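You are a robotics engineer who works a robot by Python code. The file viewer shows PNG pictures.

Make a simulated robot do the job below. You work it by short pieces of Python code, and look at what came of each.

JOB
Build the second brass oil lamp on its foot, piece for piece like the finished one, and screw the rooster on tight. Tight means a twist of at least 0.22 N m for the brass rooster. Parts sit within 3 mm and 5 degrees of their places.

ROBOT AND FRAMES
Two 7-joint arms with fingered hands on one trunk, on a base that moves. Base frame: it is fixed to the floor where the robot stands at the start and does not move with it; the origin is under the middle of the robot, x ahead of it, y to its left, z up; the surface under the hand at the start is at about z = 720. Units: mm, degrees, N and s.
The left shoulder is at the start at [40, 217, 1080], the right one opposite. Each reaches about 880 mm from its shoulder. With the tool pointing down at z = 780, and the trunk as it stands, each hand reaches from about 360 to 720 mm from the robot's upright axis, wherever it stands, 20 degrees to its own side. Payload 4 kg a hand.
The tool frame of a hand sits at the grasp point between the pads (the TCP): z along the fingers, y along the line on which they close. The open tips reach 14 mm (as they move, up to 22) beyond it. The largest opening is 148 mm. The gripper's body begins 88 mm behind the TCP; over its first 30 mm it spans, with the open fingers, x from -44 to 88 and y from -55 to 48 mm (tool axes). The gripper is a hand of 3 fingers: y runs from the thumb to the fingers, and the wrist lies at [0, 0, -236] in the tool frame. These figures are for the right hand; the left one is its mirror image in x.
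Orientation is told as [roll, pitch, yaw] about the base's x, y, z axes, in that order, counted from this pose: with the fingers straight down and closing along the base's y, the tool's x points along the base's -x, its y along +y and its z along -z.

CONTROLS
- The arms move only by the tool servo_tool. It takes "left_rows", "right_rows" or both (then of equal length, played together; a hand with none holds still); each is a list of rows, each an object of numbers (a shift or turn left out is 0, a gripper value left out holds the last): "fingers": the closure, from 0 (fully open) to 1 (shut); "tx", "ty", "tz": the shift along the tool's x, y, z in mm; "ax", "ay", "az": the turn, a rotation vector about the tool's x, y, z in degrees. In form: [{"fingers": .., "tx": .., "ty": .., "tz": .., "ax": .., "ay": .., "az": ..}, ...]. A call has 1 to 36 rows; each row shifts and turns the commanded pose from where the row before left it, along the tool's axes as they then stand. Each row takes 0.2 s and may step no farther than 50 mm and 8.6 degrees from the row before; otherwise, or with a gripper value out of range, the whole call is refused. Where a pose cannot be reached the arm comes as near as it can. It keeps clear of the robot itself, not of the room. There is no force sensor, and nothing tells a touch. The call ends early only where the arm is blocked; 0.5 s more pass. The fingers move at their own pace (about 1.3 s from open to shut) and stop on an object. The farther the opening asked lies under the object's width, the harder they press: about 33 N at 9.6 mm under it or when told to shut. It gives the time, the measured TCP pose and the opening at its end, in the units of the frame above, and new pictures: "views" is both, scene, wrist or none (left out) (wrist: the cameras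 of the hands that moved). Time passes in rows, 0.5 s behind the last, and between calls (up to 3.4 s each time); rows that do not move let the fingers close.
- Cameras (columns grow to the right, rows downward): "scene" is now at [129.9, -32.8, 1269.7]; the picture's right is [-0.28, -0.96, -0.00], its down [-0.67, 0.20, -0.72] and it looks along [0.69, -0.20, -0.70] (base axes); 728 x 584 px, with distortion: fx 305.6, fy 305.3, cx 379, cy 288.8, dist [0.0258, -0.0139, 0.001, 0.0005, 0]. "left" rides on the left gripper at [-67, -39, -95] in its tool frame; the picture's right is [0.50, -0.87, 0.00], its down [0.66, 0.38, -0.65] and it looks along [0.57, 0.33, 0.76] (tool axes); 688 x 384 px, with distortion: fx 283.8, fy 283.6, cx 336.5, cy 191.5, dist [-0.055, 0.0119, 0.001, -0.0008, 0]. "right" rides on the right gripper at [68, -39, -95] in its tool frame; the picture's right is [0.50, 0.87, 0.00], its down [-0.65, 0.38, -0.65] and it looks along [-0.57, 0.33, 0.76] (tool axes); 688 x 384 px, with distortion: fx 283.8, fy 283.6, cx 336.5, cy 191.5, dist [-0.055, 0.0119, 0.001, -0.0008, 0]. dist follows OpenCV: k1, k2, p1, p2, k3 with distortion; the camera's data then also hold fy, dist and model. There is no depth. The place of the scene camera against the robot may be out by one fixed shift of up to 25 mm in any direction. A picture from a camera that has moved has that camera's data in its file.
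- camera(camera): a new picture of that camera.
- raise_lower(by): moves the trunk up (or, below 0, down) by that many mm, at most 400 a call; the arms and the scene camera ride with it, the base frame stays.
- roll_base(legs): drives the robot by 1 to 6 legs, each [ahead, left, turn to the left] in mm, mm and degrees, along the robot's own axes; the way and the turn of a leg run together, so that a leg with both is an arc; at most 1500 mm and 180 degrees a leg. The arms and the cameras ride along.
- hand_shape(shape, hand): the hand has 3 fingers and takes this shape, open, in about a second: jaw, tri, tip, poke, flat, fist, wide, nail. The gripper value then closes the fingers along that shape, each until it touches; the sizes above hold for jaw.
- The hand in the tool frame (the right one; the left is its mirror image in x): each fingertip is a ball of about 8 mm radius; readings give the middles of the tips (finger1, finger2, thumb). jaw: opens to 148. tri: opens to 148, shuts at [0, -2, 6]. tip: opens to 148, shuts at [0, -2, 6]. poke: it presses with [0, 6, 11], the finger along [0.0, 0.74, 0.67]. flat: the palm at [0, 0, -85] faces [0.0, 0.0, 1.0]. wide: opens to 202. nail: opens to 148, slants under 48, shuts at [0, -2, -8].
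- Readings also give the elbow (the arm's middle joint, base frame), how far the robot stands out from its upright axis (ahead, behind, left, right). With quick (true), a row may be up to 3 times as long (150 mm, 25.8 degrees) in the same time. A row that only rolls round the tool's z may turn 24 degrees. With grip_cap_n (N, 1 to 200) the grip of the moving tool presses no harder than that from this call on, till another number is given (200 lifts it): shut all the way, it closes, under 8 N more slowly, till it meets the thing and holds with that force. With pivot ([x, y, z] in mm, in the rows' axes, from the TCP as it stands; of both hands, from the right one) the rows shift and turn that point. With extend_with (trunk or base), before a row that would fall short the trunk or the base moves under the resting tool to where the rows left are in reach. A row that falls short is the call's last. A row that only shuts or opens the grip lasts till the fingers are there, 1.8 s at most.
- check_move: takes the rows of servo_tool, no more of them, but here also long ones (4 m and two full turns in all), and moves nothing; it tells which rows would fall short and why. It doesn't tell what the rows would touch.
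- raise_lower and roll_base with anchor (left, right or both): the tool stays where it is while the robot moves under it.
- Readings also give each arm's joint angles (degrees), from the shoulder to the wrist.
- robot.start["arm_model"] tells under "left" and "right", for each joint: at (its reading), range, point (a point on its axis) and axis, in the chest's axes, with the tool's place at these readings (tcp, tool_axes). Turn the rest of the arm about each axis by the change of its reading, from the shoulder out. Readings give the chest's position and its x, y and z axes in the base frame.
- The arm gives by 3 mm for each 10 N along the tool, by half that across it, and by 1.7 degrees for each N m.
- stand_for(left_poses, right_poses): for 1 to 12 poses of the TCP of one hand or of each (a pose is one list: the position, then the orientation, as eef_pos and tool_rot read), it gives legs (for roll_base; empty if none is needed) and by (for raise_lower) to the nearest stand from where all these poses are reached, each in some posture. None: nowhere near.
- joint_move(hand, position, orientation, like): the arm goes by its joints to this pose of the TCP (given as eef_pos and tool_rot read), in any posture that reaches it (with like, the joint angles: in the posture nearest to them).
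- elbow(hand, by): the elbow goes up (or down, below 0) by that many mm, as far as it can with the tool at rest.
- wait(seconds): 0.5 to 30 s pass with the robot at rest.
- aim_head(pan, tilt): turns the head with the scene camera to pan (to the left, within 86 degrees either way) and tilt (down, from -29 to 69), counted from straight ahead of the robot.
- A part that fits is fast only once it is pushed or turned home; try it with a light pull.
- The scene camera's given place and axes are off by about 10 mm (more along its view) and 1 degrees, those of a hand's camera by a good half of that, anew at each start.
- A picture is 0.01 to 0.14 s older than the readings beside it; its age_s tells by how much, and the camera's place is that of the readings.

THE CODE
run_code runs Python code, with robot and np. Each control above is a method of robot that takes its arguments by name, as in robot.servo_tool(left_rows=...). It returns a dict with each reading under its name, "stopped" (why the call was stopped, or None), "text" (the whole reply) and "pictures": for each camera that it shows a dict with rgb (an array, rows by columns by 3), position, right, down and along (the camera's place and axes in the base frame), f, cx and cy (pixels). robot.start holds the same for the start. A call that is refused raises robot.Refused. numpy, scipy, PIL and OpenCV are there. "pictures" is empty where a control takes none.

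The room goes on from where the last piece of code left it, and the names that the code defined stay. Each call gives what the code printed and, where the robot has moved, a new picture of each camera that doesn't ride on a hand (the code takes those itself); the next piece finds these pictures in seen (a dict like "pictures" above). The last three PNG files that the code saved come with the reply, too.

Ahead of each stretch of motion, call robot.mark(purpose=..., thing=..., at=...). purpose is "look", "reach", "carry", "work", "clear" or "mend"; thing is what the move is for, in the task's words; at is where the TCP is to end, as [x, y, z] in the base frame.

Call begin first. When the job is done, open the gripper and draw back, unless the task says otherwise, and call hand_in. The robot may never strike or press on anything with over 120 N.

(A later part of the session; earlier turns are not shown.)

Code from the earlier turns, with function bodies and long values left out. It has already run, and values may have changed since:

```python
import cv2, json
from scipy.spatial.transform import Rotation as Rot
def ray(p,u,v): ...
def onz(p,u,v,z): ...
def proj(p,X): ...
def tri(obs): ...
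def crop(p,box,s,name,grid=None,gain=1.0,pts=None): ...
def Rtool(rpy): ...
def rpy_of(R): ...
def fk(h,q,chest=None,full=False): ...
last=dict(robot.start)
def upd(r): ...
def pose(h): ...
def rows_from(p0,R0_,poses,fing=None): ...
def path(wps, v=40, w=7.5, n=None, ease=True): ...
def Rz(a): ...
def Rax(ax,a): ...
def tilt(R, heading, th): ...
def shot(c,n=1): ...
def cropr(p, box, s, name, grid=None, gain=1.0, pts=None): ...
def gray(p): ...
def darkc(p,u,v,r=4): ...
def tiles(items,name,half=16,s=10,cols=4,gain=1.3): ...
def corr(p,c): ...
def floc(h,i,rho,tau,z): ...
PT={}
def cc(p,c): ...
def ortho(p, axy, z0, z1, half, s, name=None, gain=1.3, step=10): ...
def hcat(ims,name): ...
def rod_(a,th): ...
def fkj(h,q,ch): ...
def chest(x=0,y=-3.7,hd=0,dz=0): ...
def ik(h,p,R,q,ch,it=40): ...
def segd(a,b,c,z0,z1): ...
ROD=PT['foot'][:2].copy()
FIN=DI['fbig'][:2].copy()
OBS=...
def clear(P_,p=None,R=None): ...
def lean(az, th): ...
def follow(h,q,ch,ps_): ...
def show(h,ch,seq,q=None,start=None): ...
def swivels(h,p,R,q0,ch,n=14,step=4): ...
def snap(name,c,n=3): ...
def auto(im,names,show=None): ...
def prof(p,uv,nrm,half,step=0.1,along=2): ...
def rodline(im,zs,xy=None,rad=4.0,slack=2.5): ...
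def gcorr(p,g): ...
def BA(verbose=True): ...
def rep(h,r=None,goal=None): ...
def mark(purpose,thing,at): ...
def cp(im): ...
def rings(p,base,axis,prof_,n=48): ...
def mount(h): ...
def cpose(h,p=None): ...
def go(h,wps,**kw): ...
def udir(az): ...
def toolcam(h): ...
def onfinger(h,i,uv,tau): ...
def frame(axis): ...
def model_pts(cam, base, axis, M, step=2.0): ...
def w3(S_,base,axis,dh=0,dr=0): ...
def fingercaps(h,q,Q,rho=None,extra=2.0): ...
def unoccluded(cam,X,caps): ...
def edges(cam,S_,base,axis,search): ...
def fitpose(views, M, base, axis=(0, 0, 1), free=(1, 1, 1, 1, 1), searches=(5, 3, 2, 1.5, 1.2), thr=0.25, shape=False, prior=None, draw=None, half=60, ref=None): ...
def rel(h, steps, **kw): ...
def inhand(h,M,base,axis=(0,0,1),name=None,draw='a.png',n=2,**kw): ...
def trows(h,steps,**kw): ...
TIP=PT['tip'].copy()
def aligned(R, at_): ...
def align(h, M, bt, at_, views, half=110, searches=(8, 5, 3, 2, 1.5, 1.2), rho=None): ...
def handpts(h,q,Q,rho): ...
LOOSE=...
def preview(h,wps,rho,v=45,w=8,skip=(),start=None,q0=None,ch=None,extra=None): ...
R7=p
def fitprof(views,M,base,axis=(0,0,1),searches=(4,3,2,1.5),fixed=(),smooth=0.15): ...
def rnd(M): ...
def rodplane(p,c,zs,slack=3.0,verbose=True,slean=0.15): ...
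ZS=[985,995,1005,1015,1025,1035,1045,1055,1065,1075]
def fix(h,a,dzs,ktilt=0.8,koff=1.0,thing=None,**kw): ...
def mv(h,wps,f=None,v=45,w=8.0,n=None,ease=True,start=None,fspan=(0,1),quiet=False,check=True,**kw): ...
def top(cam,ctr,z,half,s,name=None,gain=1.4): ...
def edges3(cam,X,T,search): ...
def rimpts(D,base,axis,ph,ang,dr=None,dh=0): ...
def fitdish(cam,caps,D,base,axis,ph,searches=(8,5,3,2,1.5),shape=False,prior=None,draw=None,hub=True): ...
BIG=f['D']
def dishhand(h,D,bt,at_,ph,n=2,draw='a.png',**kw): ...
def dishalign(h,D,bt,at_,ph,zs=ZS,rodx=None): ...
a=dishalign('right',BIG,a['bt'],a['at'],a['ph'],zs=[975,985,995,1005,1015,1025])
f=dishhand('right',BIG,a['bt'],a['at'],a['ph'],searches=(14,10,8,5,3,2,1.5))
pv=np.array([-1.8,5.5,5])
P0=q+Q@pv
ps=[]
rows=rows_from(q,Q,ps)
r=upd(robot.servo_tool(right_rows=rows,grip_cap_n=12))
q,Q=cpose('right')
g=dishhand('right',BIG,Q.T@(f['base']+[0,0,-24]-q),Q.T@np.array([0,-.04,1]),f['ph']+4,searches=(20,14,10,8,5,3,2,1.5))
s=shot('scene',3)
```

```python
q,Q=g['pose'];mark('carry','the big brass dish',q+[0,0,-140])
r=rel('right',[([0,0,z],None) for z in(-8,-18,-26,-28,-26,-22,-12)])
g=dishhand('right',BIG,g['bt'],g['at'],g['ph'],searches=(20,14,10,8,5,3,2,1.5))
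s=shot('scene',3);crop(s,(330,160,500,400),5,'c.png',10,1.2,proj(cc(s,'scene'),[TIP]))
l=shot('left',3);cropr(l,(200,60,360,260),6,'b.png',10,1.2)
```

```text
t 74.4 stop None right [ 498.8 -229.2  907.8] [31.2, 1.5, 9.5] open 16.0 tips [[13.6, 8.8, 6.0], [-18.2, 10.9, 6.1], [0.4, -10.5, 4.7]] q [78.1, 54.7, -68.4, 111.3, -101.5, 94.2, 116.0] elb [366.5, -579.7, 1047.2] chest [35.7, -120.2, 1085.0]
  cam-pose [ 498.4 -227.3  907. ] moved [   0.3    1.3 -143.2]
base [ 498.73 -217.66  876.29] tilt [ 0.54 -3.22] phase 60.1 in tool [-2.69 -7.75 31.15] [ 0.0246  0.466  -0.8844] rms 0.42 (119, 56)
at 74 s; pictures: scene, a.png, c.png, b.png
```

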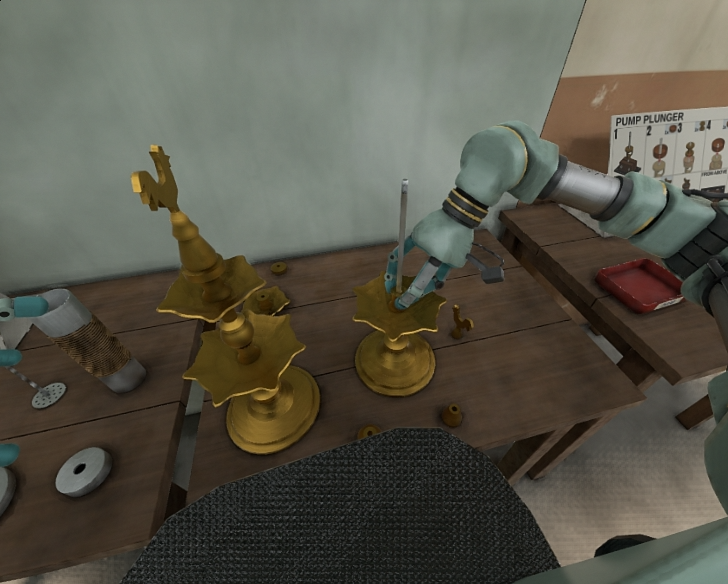

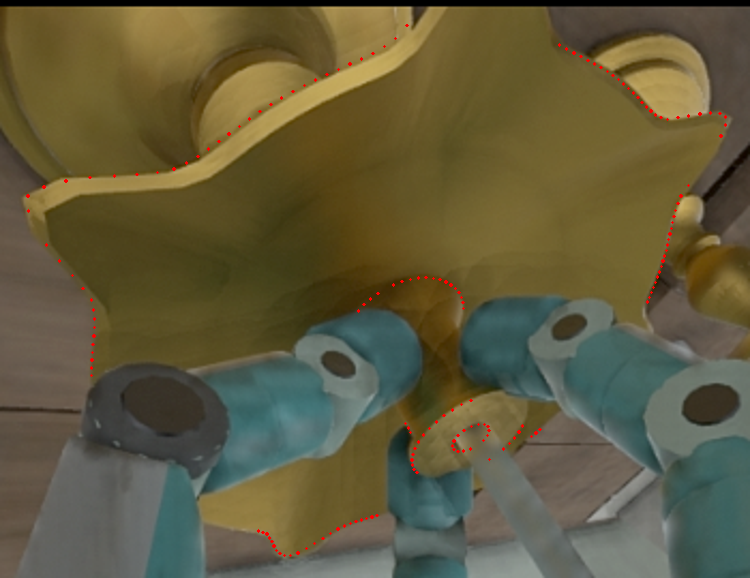

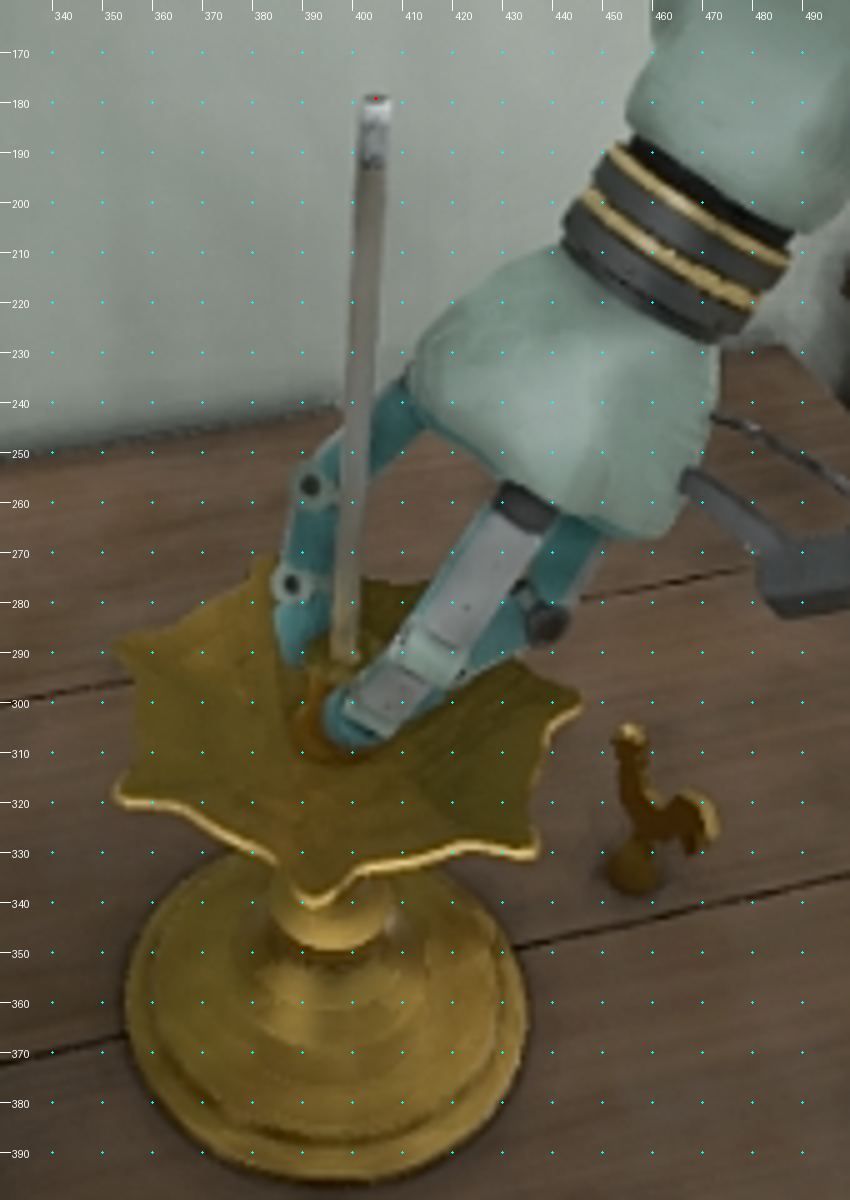

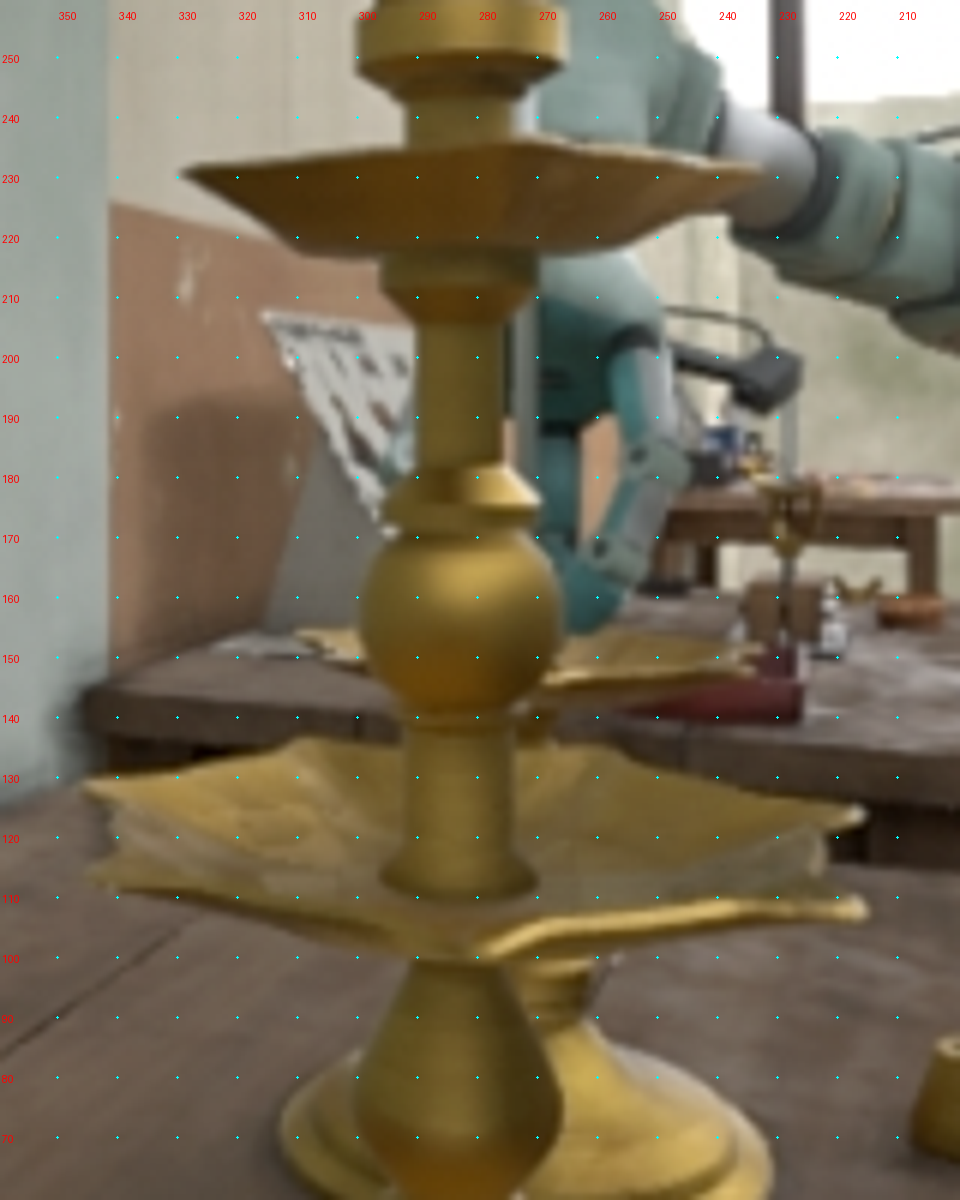

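```python
q,Q=g['pose'];mark('clear','the big brass dish',q+[0,0,6])
r=rel('right',[([0,0,-.8],None),(Q@[-1.5,0,0],0.79),([0,0,0],None),([0,0,6],0.72)])
g=dishhand('right',BIG,g['bt']+Q.T@[0,0,-6],Q.T@[0,0,1],g['ph'],searches=(20,14,10,8,5,3,2,1.5))
OBS['rod']+=[(ROD,85,875,892),(ROD,14,875,915)]
def bellows(X):
    x,y,hd=last['robot x, y, heading'];poly=np.array([(228,-85),(215,-122),(162,-162),(-100,-165),(-100,165),(162,162),(215,122),(228,85)],np.float32)
    Xl=(np.atleast_2d(X)[:,:2]-[x+2,y+2])@Rz(hd)[:2,:2];return np.array([-cv2.pointPolygonTest(poly,(float(a),float(b)),True) for a,b in Xl])
q,Q=cpose('right');bb=np.r_[PT['ball'][:2],720.5]
RBall=lean(295,0);gb=bb+[0,0,19+6];pre=gb+[0,0,45]
wps=[(q+25*udir(279)+[0,0,22],Q),(q+62*udir(270)+[0,0,40],lean(281,27)),([400,-255,950],lean(288,14)),([356,-180,915],lean(293,3)),([348,-150,850],RBall),(pre,RBall)]
preview('right',wps,[28,36],v=40);
for qq,QQ in path([(q,Q)]+[(np.array(a_,float),b_) for a_,b_ in wps]+[(gb,RBall)],40,8):
    hp=handpts('right',qq,QQ,36);print(int(min(b_-r_ if c_[2]-r_<950 else 99 for (c_,r_),b_ in zip(hp,bellows([c_ for c_,_ in hp])))),end=' ')
```

```text
t 75.8 stop None right [ 500.6 -225.8  914.7] [31.3, 1.2, 9.5] open 48.3 tips [[26.1, 16.8, 5.5], [-29.8, 16.8, 6.3], [0.6, -30.2, 4.7]] q [78.8, 54.4, -68.0, 110.8, -101.0, 94.7, 115.8] elb [370.2, -577.4, 1049.1] chest [35.4, -118.1, 1085.7]
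  cam-pose [ 501.1 -226.7  914.9] moved [2.7 0.6 7.9]
base [ 500.86 -217.72  875.78] tilt [0.49 0.17] phase 59.7 in tool [ -2.09 -12.65  38.05] [ 0.0117  0.5196 -0.8543] rms 0.32 (109, 92)
0 [ 504. -240.  928.] hand {'rod': 7} low 899 arm {'rod': 56} q [  81   56  -68  109 -100   97  112] e0
1 [ 504. -273.  948.] hand {'rod': 27} low 919 arm {} q [ 84  59 -69 108 -99 102 107] e0
2 [ 486. -286.  955.] hand {'rod': 33} low 928 arm {} q [  88   60  -71  112 -103  107  106] e0
3 [ 449. -276.  953.] hand {'rod': 14} low 928 arm {'rod': 63} q [  90   59  -71  121 -104  109  112] e0
4 [ 413. -263.  951.] hand {'rod': 30} low 927 arm {'rod': 59} q [  91   57  -71  129 -106  110  120] e0
5 [ 385. -238.  945.] hand {'rod': 41} low 924 arm {'rod': 58} q [  93   51  -72  135 -108  113  128] e0
6 [ 367. -207.  933.] hand {'rod': 38} low 913 arm {'rod': 66} q [  93   42  -74  137 -112  114  137] e0
7 [ 355. -177.  912.] hand {'rod': 38} low 895 arm {'rod': 60} q [  93   33  -78  138 -117  115  143] e0
8 [ 350. -158.  880.] hand {'rod': 33} low 863 arm {'rod': 43} q [  90   28  -83  138 -122  114  146] e0
9 [ 348. -149.  842.] hand {'rod': 31, 'fin': 35} low 827 arm {'rod': 37} q [  87   25  -88  137 -128  113  148] e0
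10 [ 348. -148.  804.] hand {'rod': 20, 'fin': 44, 'ball': 35} low 788 arm {'rod': 38} q [  83   25  -92  136 -134  111  149] e0
11 [ 347. -148.  790.] hand {'rod': 20, 'fin': 43, 'ball': 23} low 775 arm {'rod': 39} q [  82   25  -94  136 -136  110  149] e0
99 99 99 99 99 69 37 15 12 11 11 11 11
at 76 s; pictures: scene, a.png
```

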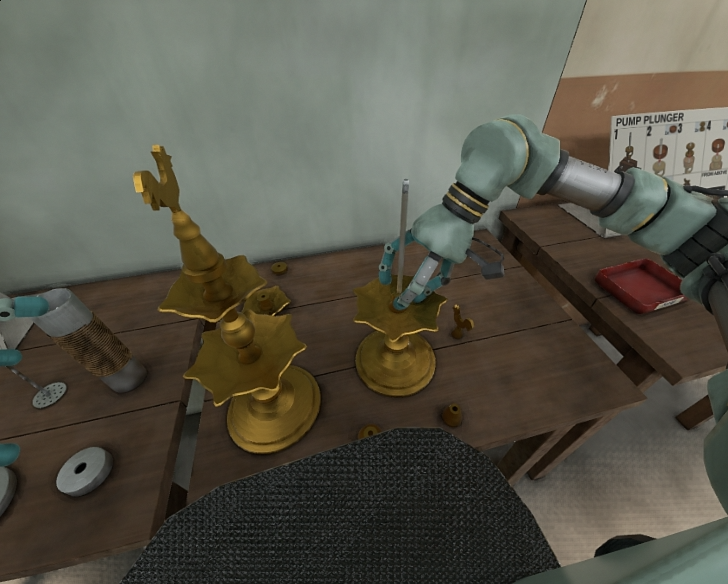

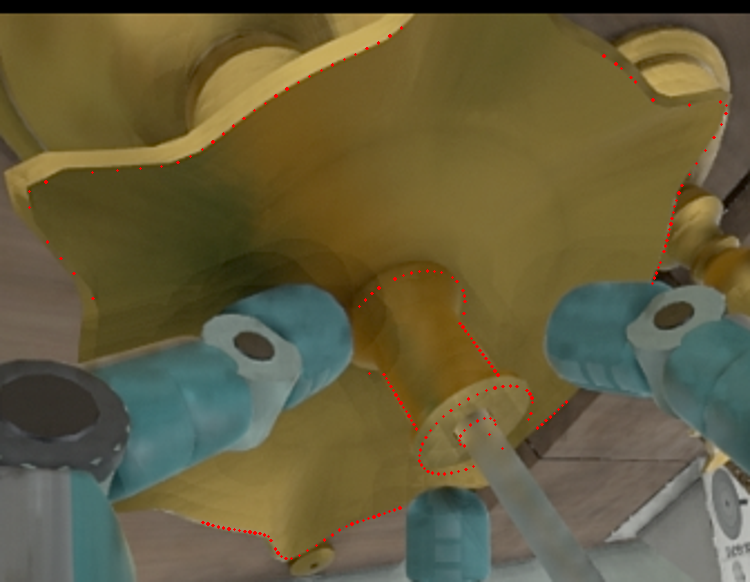

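```python
def minclear(h,q,Q,rho,obs):
    hp=handpts(h,q,Q,rho);C=np.array([c for c,_ in hp]);r=np.array([r for _,r in hp]);d={}
    for n,l in obs.items(): d[n]=int(min((np.hypot(np.maximum(np.hypot(C[:,0]-c[0],C[:,1]-c[1])-rr_,0),np.maximum(np.maximum(z0-C[:,2],C[:,2]-z1),0))-r).min() for c,rr_,z0,z1 in l))
    b=np.hypot(np.maximum(bellows(C),0),np.maximum(C[:,2]-950,0))-r;d['bel']=int(b.min());d['which']=int(b.argmin()-len(hp));return d
for az in(290,300,310,320,330):
    for ln in(0,4):
        R=tilt(lean(az,0),188,ln)
        res_=[minclear('right',gb+[0,0,z],R,34,{k:OBS[k] for k in('rod','fin')}) for z in(0,30,60,90,120)]
        print(az,ln,{k:min(x[k] for x in res_) for k in('rod','fin','bel')},res_[0]['which'])
s=shot('scene',3);g2=fitdish(cc(s,'scene'),[],BIG,np.r_[PT['tip'][:2],875.5],[0,0,1],59.5,draw='a.png',hub=False,prior=np.array([1,1,2,1,1]));print(g2['base'],np.degrees(g2['axis'][:2]),g2['ph'])
g2=fitdish(cc(s,'scene'),[],BIG,np.r_[FIN,875.5],[0,0,1],59.5,draw='b.png',hub=False,prior=np.array([1,1,2,1,1]));print(g2['base'],np.degrees(g2['axis'][:2]),g2['ph'])
```

```text
290 0 {'rod': 20, 'fin': 35, 'bel': 7} -1
290 4 {'rod': 13, 'fin': 34, 'bel': 14} -1
300 0 {'rod': 20, 'fin': 34, 'bel': 11} -52
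300 4 {'rod': 14, 'fin': 32, 'bel': 14} -52
310 0 {'rod': 21, 'fin': 35, 'bel': 11} -52
310 4 {'rod': 16, 'fin': 33, 'bel': 13} -52
320 0 {'rod': 17, 'fin': 38, 'bel': 12} -52
320 4 {'rod': 14, 'fin': 37, 'bel': 14} -52
330 0 {'rod': 14, 'fin': 44, 'bel': 15} -52
330 4 {'rod': 12, 'fin': 42, 'bel': 18} -52
[ 504.36311789 -220.60077376  871.00534917] [-1.06154023  0.58512639] 60.324087358268606
[437.15589055  14.32561293 880.31568257] [0.4355697  2.36354836] 58.4271758438229
at 76 s; pictures: a.png, b.png
```

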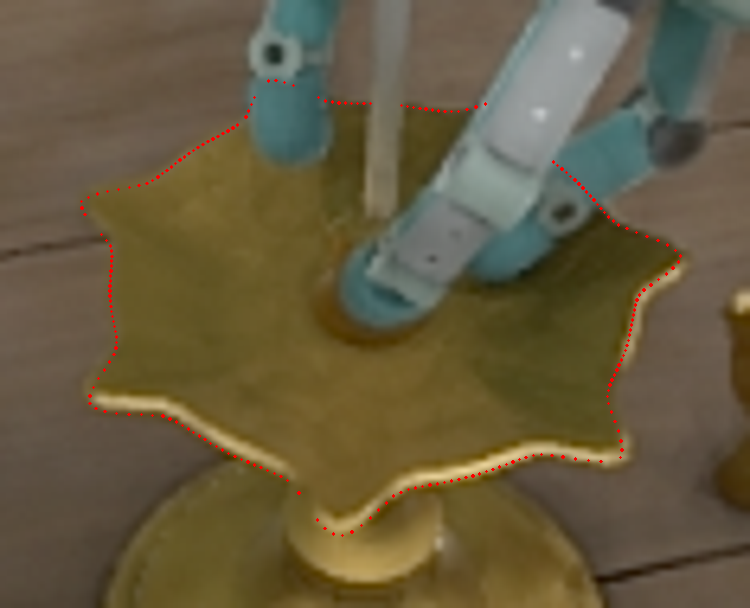

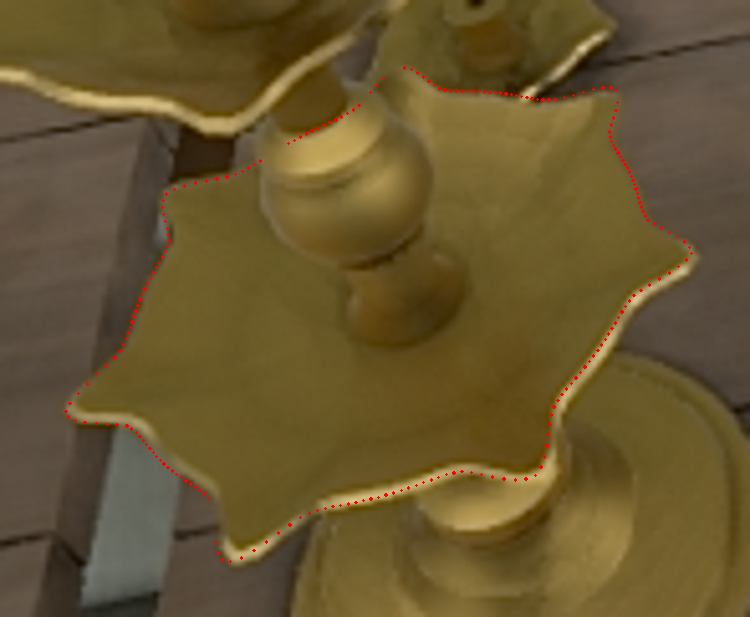

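```python
x,y,hd=last['robot x, y, heading'];poly=np.array([(228,85),(228,0),(228,-85),(215,-122),(188,-142),(162,-162)])
pts=np.array([np.r_[Rz(hd)[:2,:2]@p_+[x+2,y+2],z] for p_ in poly for z in range(700,951,25)])
c=cc(R7,'right');ok=(pts-c['position'])@c['along']>20
crop(R7,(344,0,688,384),3,'a.png',None,1.6,proj(c,pts[ok]))
q,Q=cpose('right');RBall=tilt(lean(305,0),188,2);gb=bb+[0,0,19]-RBall@[0,0,6];pre=gb+[0,0,42]
wps=[(q+25*udir(279)+[0,0,22],Q),(q+65*udir(272)+[0,0,40],lean(281,27)),([400,-262,952],lean(292,14)),([356,-180,918],lean(302,3)),([349,-149,850],RBall),(pre,RBall)]
ps=path([(q,Q)]+[(np.array(a_,float),b_) for a_,b_ in wps]+[(gb,RBall)],40,8)
print(robot.check_move(right_rows=rows_from(q,Q,ps))['text'])
print([minclear('right',a_,b_,34,{k:OBS[k] for k in('rod','fin')}) for a_,b_ in ps])
```

```text
every row is in reach
right fingertips at the last pose, as now bent (base frame): [[317.0, -150.0, 741.0], [361.0, -119.0, 740.0], [364.0, -172.0, 740.0]]
[{'rod': 4, 'fin': 155, 'bel': 183, 'which': -52}, {'rod': 23, 'fin': 191, 'bel': 193, 'which': -52}, {'rod': 36, 'fin': 209, 'bel': 192, 'which': -52}, {'rod': 20, 'fin': 192, 'bel': 156, 'which': -52}, {'rod': 23, 'fin': 177, 'bel': 120, 'which': -52}, {'rod': 45, 'fin': 160, 'bel': 85, 'which': -53}, {'rod': 40, 'fin': 129, 'bel': 53, 'which': -52}, {'rod': 36, 'fin': 96, 'bel': 28, 'which': -52}, {'rod': 32, 'fin': 63, 'bel': 14, 'which': -52}, {'rod': 22, 'fin': 37, 'bel': 14, 'which': -52}, {'rod': 23, 'fin': 34, 'bel': 13, 'which': -52}, {'rod': 18, 'fin': 44, 'bel': 12, 'which': -52}, {'rod': 17, 'fin': 44, 'bel': 12, 'which': -52}, {'rod': 18, 'fin': 44, 'bel': 12, 'which': -52}]
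at 76 s; pictures: scene, a.png
```

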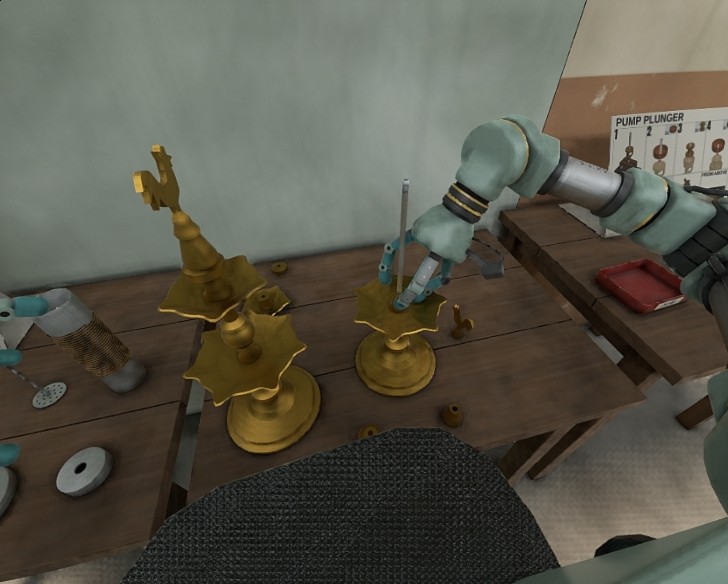

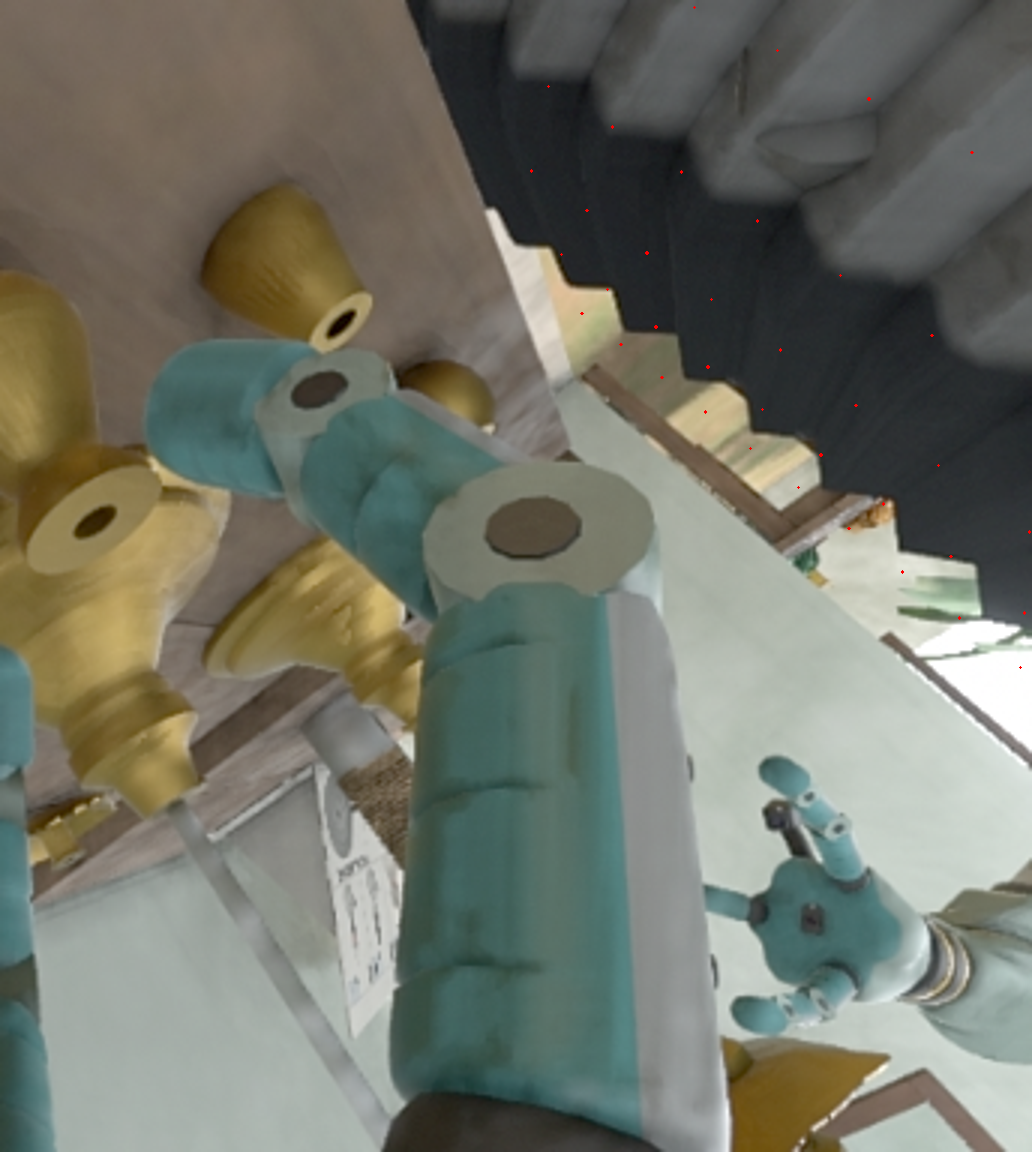

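```python
mark('reach','the brass ball',pre)
r=go('right',wps,f=[(.15,.70),(.6,.70),(.9,.64)],v=40)
p=shot('right',3);c=cc(p,'right');q,Q=cpose('right',p);caps=fingercaps('right',q,Q)
hs=np.linspace(0,35,15);BALL=dict(prof=[(float(h_),float(np.sqrt(19.9**2-(h_-17.5)**2))) for h_ in hs],limb=[(0,35)]);BALL['circ']=[BALL['prof'][-1],(35,4.4)]
f=fitpose([(c,caps)],BALL,bb,free=(1,1,1,0,0),prior=np.array([2,2,.7,1,1]),shape=True,draw='a.png',half=70);print(f['base'],rnd(f['M'])['circ'],f['rms'])
crop(p,(0,0,688,384),2,'b.png',None,1.3)
```

```text
t 79.0 stop None right [ 346.5 -149.2  787.7] [0.9, 1.7, 35.1] open 54.0 tips [[30.0, 17.4, 6.5], [-29.8, 16.8, 6.3], [-0.1, -34.6, 6.0]] q [80.4, 25.3, -93.3, 134.9, -135.4, 109.7, 137.5] elb [455.9, -412.7, 1023.1] chest [35.1, -117.6, 1085.6]
  cam-pose [ 346.1 -148.6  787.3] err [-1.6 -0.8 -0.2] [ 0.08 -0.08  0.01]
[ 347.10291161 -150.42322381  725.42741336] [(35.0, 10.49), (34.88, 4.2)] 0.09075292644399949
at 79 s; pictures: scene, a.png, b.png
```

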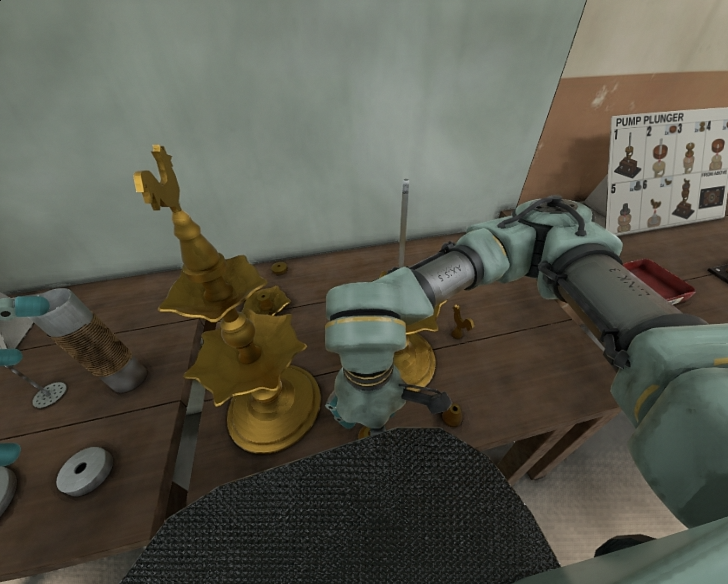

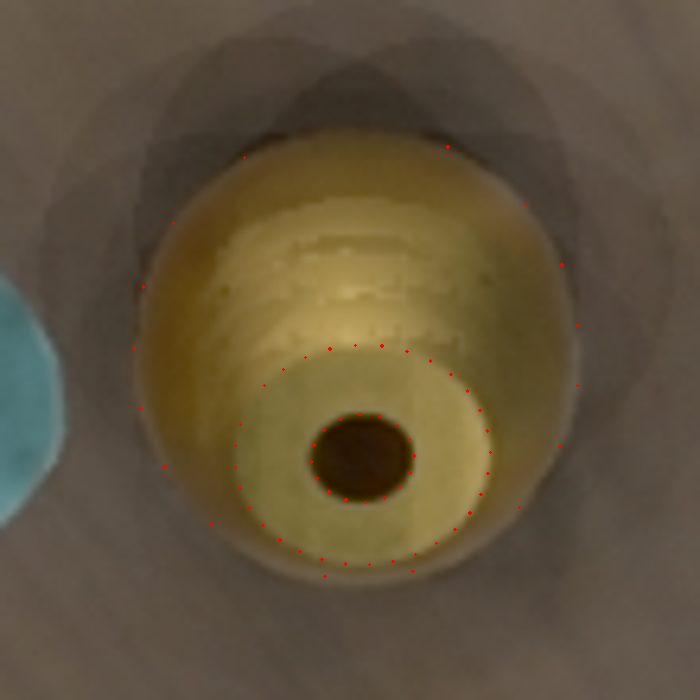

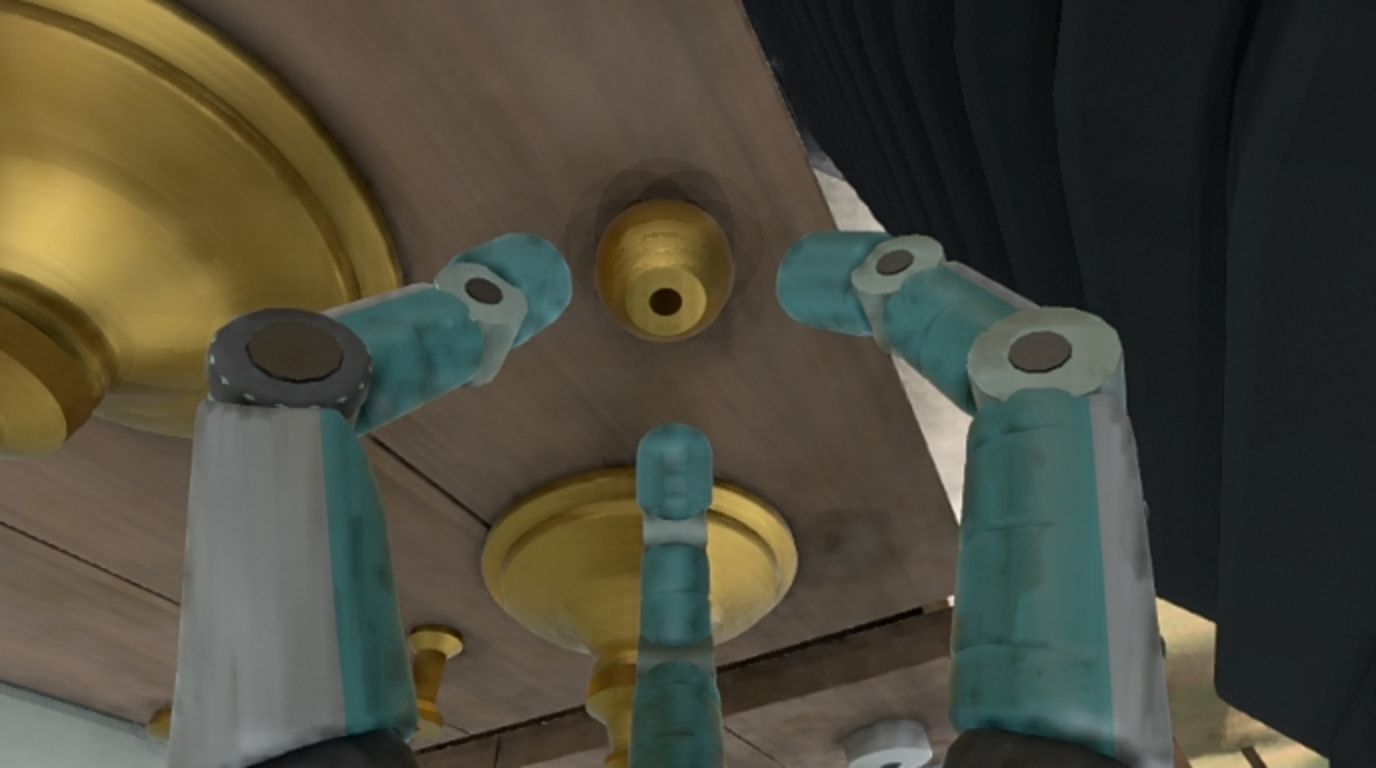

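```python
def ballm(r,rt,H=35):
    b=17.5/np.sqrt(1-(rt/r)**2);hs=np.linspace(0,H,51);M=dict(prof=[(round(float(h_),2),round(float(r*np.sqrt(1-((h_-H/2)/b)**2)),3)) for h_ in hs],limb=[(0,H)]);M['circ']=[M['prof'][-1],(H,4.4)];return M
for r_,rt in[(19.6,11),(20,11),(20.4,11),(20,10.8)]:
    f=fitpose([(c,caps)],ballm(r_,rt),bb,free=(1,1,1,0,0));print(r_,rt,f['base'].round(2),round(f['rms'],3),f['n'])
BALL=ballm(20.2,10.9)
f=inhand('right',BALL,bb,free=(1,1,1,0,0),half=70,draw='b.png')
```

```text
19.6 11 [ 347.04 -149.55  724.07] 0.323 [110]
20 11 [ 347.51 -149.05  722.83] 0.393 [108]
20.4 11 [ 348.   -148.37  721.68] 0.223 [106]
20 10.8 [ 347.45 -149.49  723.75] 0.286 [107]
base [ 347.72 -149.03  722.94] tilt [0. 0.] in tool [-2.92 -2.34 64.28] [ 0.0292  0.0162 -0.9994] sd [0.06 0.12 0.24] rms 0.28 [108]
at 79 s; pictures: b.png
```

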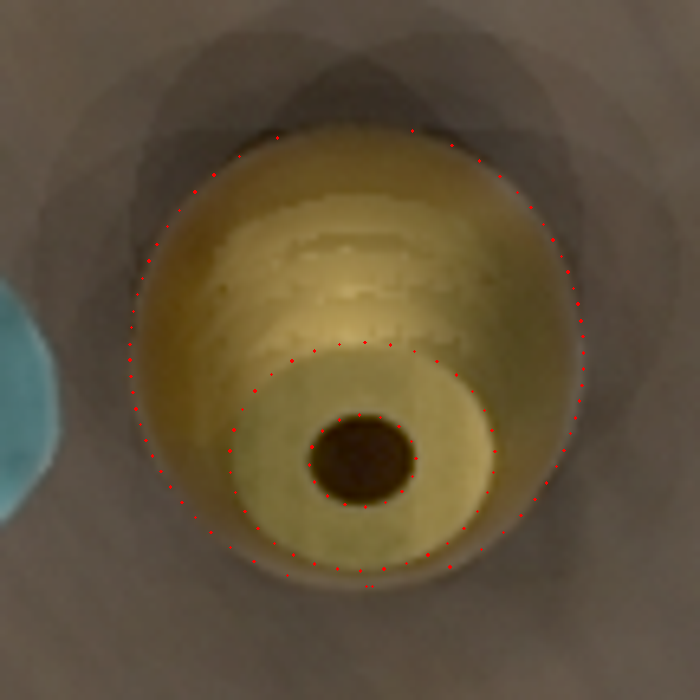

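```python
BALL=ballm(20.5,11.05,36)
f=inhand('right',BALL,bb,free=(1,1,1,0,0),half=70,draw='b.png')
d=f['bt']+20*f['at']-[0,1,6];q,Q=cpose('right');mark('reach','the brass ball',q+Q@d)
r=trows('right',[(d*.25,None),(d*.4,None),(d*.25,None),(d*.1,None),([0,0,0],None)])
q,Q=cpose('right');f=inhand('right',BALL,q+Q@(f['bt']-d),free=(1,1,1,0,0),half=90,searches=(8,5,3,2,1.5,1.2));e=f['bt']+20*f['at']-[0,1,6];print(e)
assert np.abs(e).max()<3
r=trows('right',[([0,0,0],1.0)],grip_cap_n=7)
r=trows('right',[([0,0,0],1.0),([0,0,0],None)],grip_cap_n=18)
mark('carry','the brass ball',q+[0,0,20])
r=rel('right',[([0,0,4],None),([0,0,8],None),([0,0,8],None)])
q,Q=cpose('right');f=inhand('right',BALL,q+Q@f['bt'],half=90,searches=(8,5,3,2,1.5,1.2))
```

```text
base [ 347.99 -148.43  721.45] tilt [0. 0.] in tool [-3.53 -2.02 65.76] [ 0.0292  0.0162 -0.9994] sd [0.06 0.11 0.2 ] rms 0.25 [98]
t 80.1 stop None right [ 350.4 -149.3  747.4] [0.9, 1.6, 35.1] open 54.0 tips [[30.0, 17.4, 6.5], [-30.9, 18.5, 6.0], [-0.1, -34.6, 6.0]] q [76.2, 25.7, -97.2, 132.2, -140.5, 106.8, 136.5] elb [445.7, -415.9, 997.5] chest [35.2, -117.6, 1085.6]
base [ 348.24 -147.88  721.19] tilt [0. 0.] in tool [-0.04  0.58 27.24] [ 0.0303  0.0153 -0.9994] sd [0.05 0.09 0.14] rms 0.32 [105]
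[ 0.57024021 -0.11325895  1.25350142]
t 81.6 stop None right [ 350.3 -149.2  747.4] [0.9, 1.6, 35.1] open 37.0 tips [[22.1, 13.6, 5.5], [-24.3, 12.8, 5.9], [-0.2, -23.7, 4.8]] q [76.2, 25.6, -97.2, 132.2, -140.5, 106.8, 136.6] elb [445.7, -415.9, 997.5] chest [35.5, -117.8, 1085.7]
t 82.5 stop None right [ 350.4 -149.3  747.5] [0.9, 1.6, 35.1] open 35.6 tips [[22.4, 12.9, 5.3], [-22.5, 13.6, 5.7], [-0.1, -23.6, 5.4]] q [76.2, 25.7, -97.2, 132.2, -140.5, 106.8, 136.6] elb [445.7, -415.9, 997.5] chest [35.5, -117.8, 1085.7]
t 83.6 stop None right [ 349.6 -149.3  767.6] [0.9, 1.7, 35.1] open 35.1 tips [[21.9, 12.5, 5.4], [-22.6, 11.7, 5.6], [-0.1, -23.6, 5.4]] q [78.3, 25.6, -95.1, 133.6, -138.0, 108.5, 136.7] elb [451.7, -414.7, 1010.8] chest [35.7, -117.9, 1085.7]
  cam-pose [ 348.5 -149.3  768.1] moved [-1.  -1.1 19.6]
base [ 346.85 -149.    741.68] tilt [-0.51 -1.77] in tool [ 0.37  0.77 26.46] [ 0.055  -0.0052 -0.9985] sd [0.15 0.23 0.21 0.29 0.24] rms 0.50 [79]
at 84 s; pictures: scene, b.png, a.png
```

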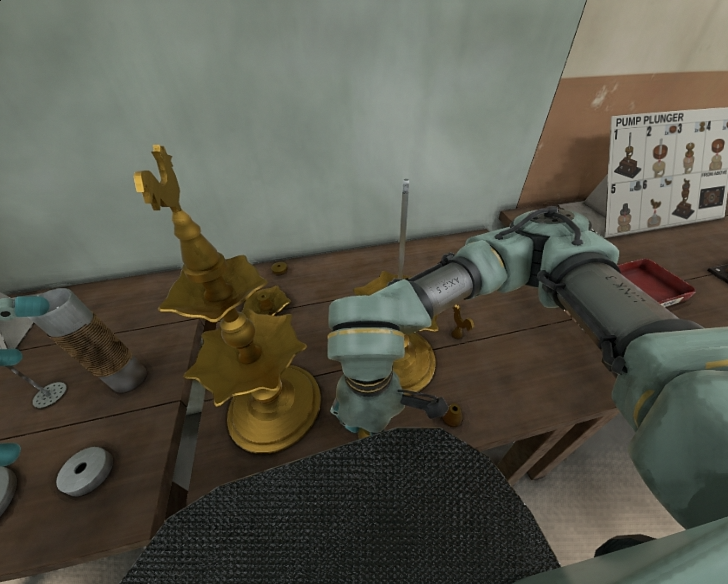

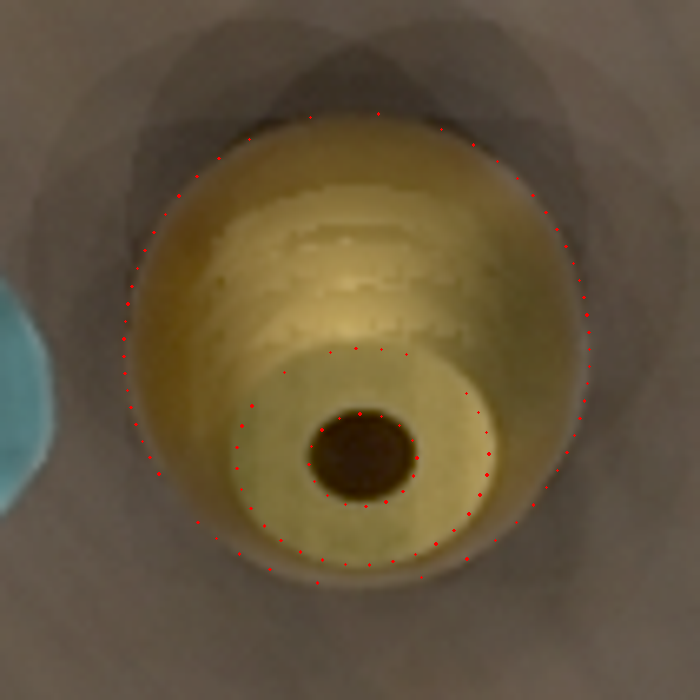

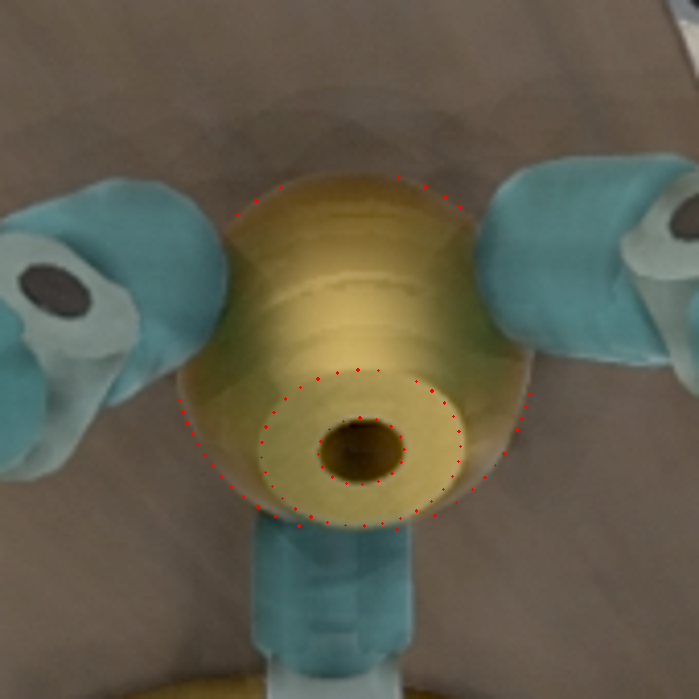

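```python
best=[]
for r_ in(20.1,20.3,20.5):
    for rt in(11.1,11.3,11.5):
        for H in(35,36,37):
            g_=fitpose([(c,caps)],ballm(r_,rt,H),np.r_[348,-148,756.3-H],free=(1,1,1,0,0),searches=(3,1.5));best.append((round(g_['rms'],3),r_,rt,H,(g_['base']+[0,0,H]).round(1).tolist()))
print(sorted(best)[:6]);_,r_,rt,H,_=sorted(best)[0];BALL=ballm(r_,rt,H)
q,Q=cpose('right');f=inhand('right',BALL,q+Q@f['bt'],half=90,searches=(5,3,2,1.5,1.2))
bt,at_=f['bt'],f['at'];at_=(at_+Q.T@[0,0,1])/2
Rg=aligned(lean(295,0),at_);pt=TIP+[1.5,0,13]-Rg@bt
wps=[([349,-149,880],Q),([356,-170,1010],lean(302,0)),([400,-205,1125],lean(298,0)),([455,-220,1150],Rg),(pt,Rg)]
del LOOSE['ball'];preview('right',wps,25,v=42,extra=[(bt+at_*18,21)]);
```

```text
[(0.173, 20.5, 11.5, 36, [348.0, -148.2, 756.6]), (0.183, 20.3, 11.5, 36, [347.8, -148.6, 757.3]), (0.203, 20.3, 11.3, 36, [347.7, -149.0, 758.1]), (0.228, 20.5, 11.3, 36, [348.0, -148.4, 757.1]), (0.23, 20.1, 11.3, 36, [347.5, -149.4, 758.8]), (0.247, 20.5, 11.1, 35, [348.1, -148.0, 756.0])]
base [ 347.17 -148.91  740.76] tilt [-0.69 -0.49] in tool [ 0.03  0.65 27.38] [ 0.0449  0.0149 -0.9989] sd [0.12 0.19 0.16 0.18 0.22] rms 0.17 [84]
0 [ 348. -149.  789.] hand {'rod': 17} low 758 arm {'rod': 36, 'fin': 69} q [  80   26  -93  134 -135  110  136] e0
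1 [ 349. -149.  829.] hand {'rod': 27, 'fin': 41} low 799 arm {'rod': 34, 'fin': 69} q [  85   26  -88  135 -129  113  136] e0
2 [ 349. -149.  870.] hand {'rod': 26, 'fin': 39} low 839 arm {'rod': 33} q [  89   25  -84  135 -123  115  135] e0
3 [ 350. -151.  911.] hand {} low 880 arm {'rod': 40} q [  94   25  -79  135 -118  118  134] e0
4 [ 351. -157.  951.] hand {} low 921 arm {'rod': 62} q [  98   26  -75  133 -113  121  133] e0
5 [ 354. -166.  991.] hand {} low 960 arm {} q [ 103   28  -72  131 -108  124  130] e0
6 [ 359. -175. 1031.] hand {} low 1000 arm {} q [ 108   29  -71  127 -105  127  125] e0
7 [ 369. -185. 1069.] hand {} low 1038 arm {} q [ 113   31  -71  122 -103  130  119] e0
8 [ 385. -197. 1105.] hand {} low 1074 arm {} q [ 119   33  -74  115 -103  134  110] e0
9 [ 411. -210. 1134.] hand {} low 1103 arm {} q [ 124   34  -79  107 -105  138  100] e0
10 [ 447. -219. 1149.] hand {'rod': 41} low 1118 arm {} q [ 127   34  -86   97 -107  141   89] e0
11 [ 487. -221. 1148.] hand {'rod': 16} low 1117 arm {} q [ 127   32  -91   89 -110  140   81] e0
12 [ 501. -221. 1144.] hand {'rod': 11} low 1113 arm {} q [ 127   31  -93   86 -110  140   79] e0
at 84 s; pictures: a.png
```

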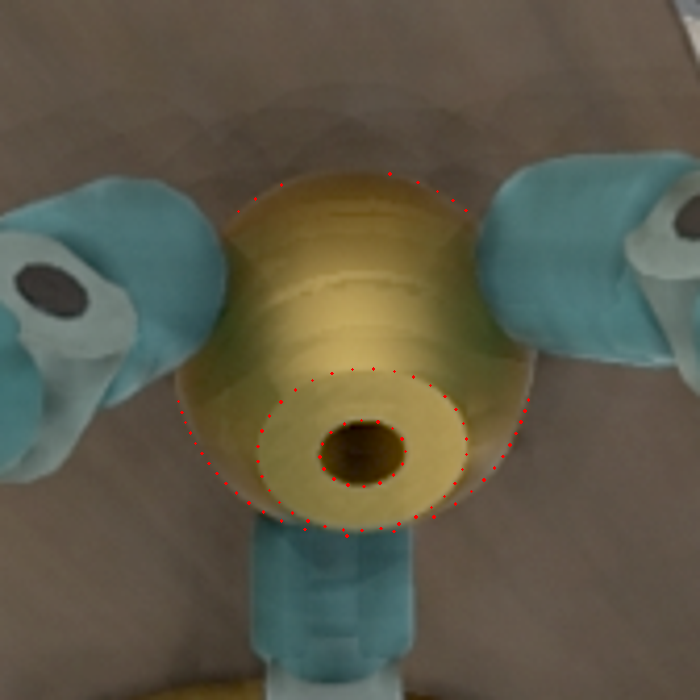

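```python
mark('carry','the brass ball',pt)
r=go('right',wps,v=42)
HT=[930,950,965,980,995,1010,1020,1030,1040]
a=align('right',BALL,bt,at_,[(shot('right',3),'right',HT),(shot('scene',3),'scene',ZS)],half=90)
```

```text
t 86.7 stop None right [ 504.2 -218.1 1144.8] [1.0, 2.4, 24.9] open 35.2 tips [[21.3, 12.5, 5.1], [-23.1, 12.9, 6.1], [-0.2, -21.7, 4.8]] q [127.0, 30.7, -93.0, 86.0, -109.3, 138.7, 80.2] elb [385.4, -451.2, 1282.0] chest [35.7, -118.3, 1086.7]
  cam-pose [ 503.9 -217.3 1144. ] err [2.7 3.7 0.1] [0.08 0.22 0.07]
  rod right at tip [ 498.73 -220.73] lean -0.00 res [ 0.16  0.05 -0.   -0.    0.04 -0.04 -0.16 -0.19  0.15]
   right base [ 502.46 -216.02 1115.13] tilt [ 0.09 -0.37] lat -0.97 lat tilt -0.26 n [-0.87  0.49  0.  ] rms 0.19 [77]
  rod scene at tip [ 498.26 -220.44] lean 0.00 res [-0.22 -0.36  0.   -1.05 -0.28  0.07  0.    0.    0.19  0.13]
   scene base [ 503.17 -216.01 1112.86] tilt [10.22 -8.53] lat 5.51 lat tilt -5.74 n [ 0.25  0.97 -0.  ] rms 0.10 [63]
offset from rod [3.74 4.73] tilt [-2.62 -5.25] in tool [-0.41  1.22 28.87] [ 0.0417  0.0113 -0.9991]
at 87 s; pictures: scene, _v.png, a.png
```

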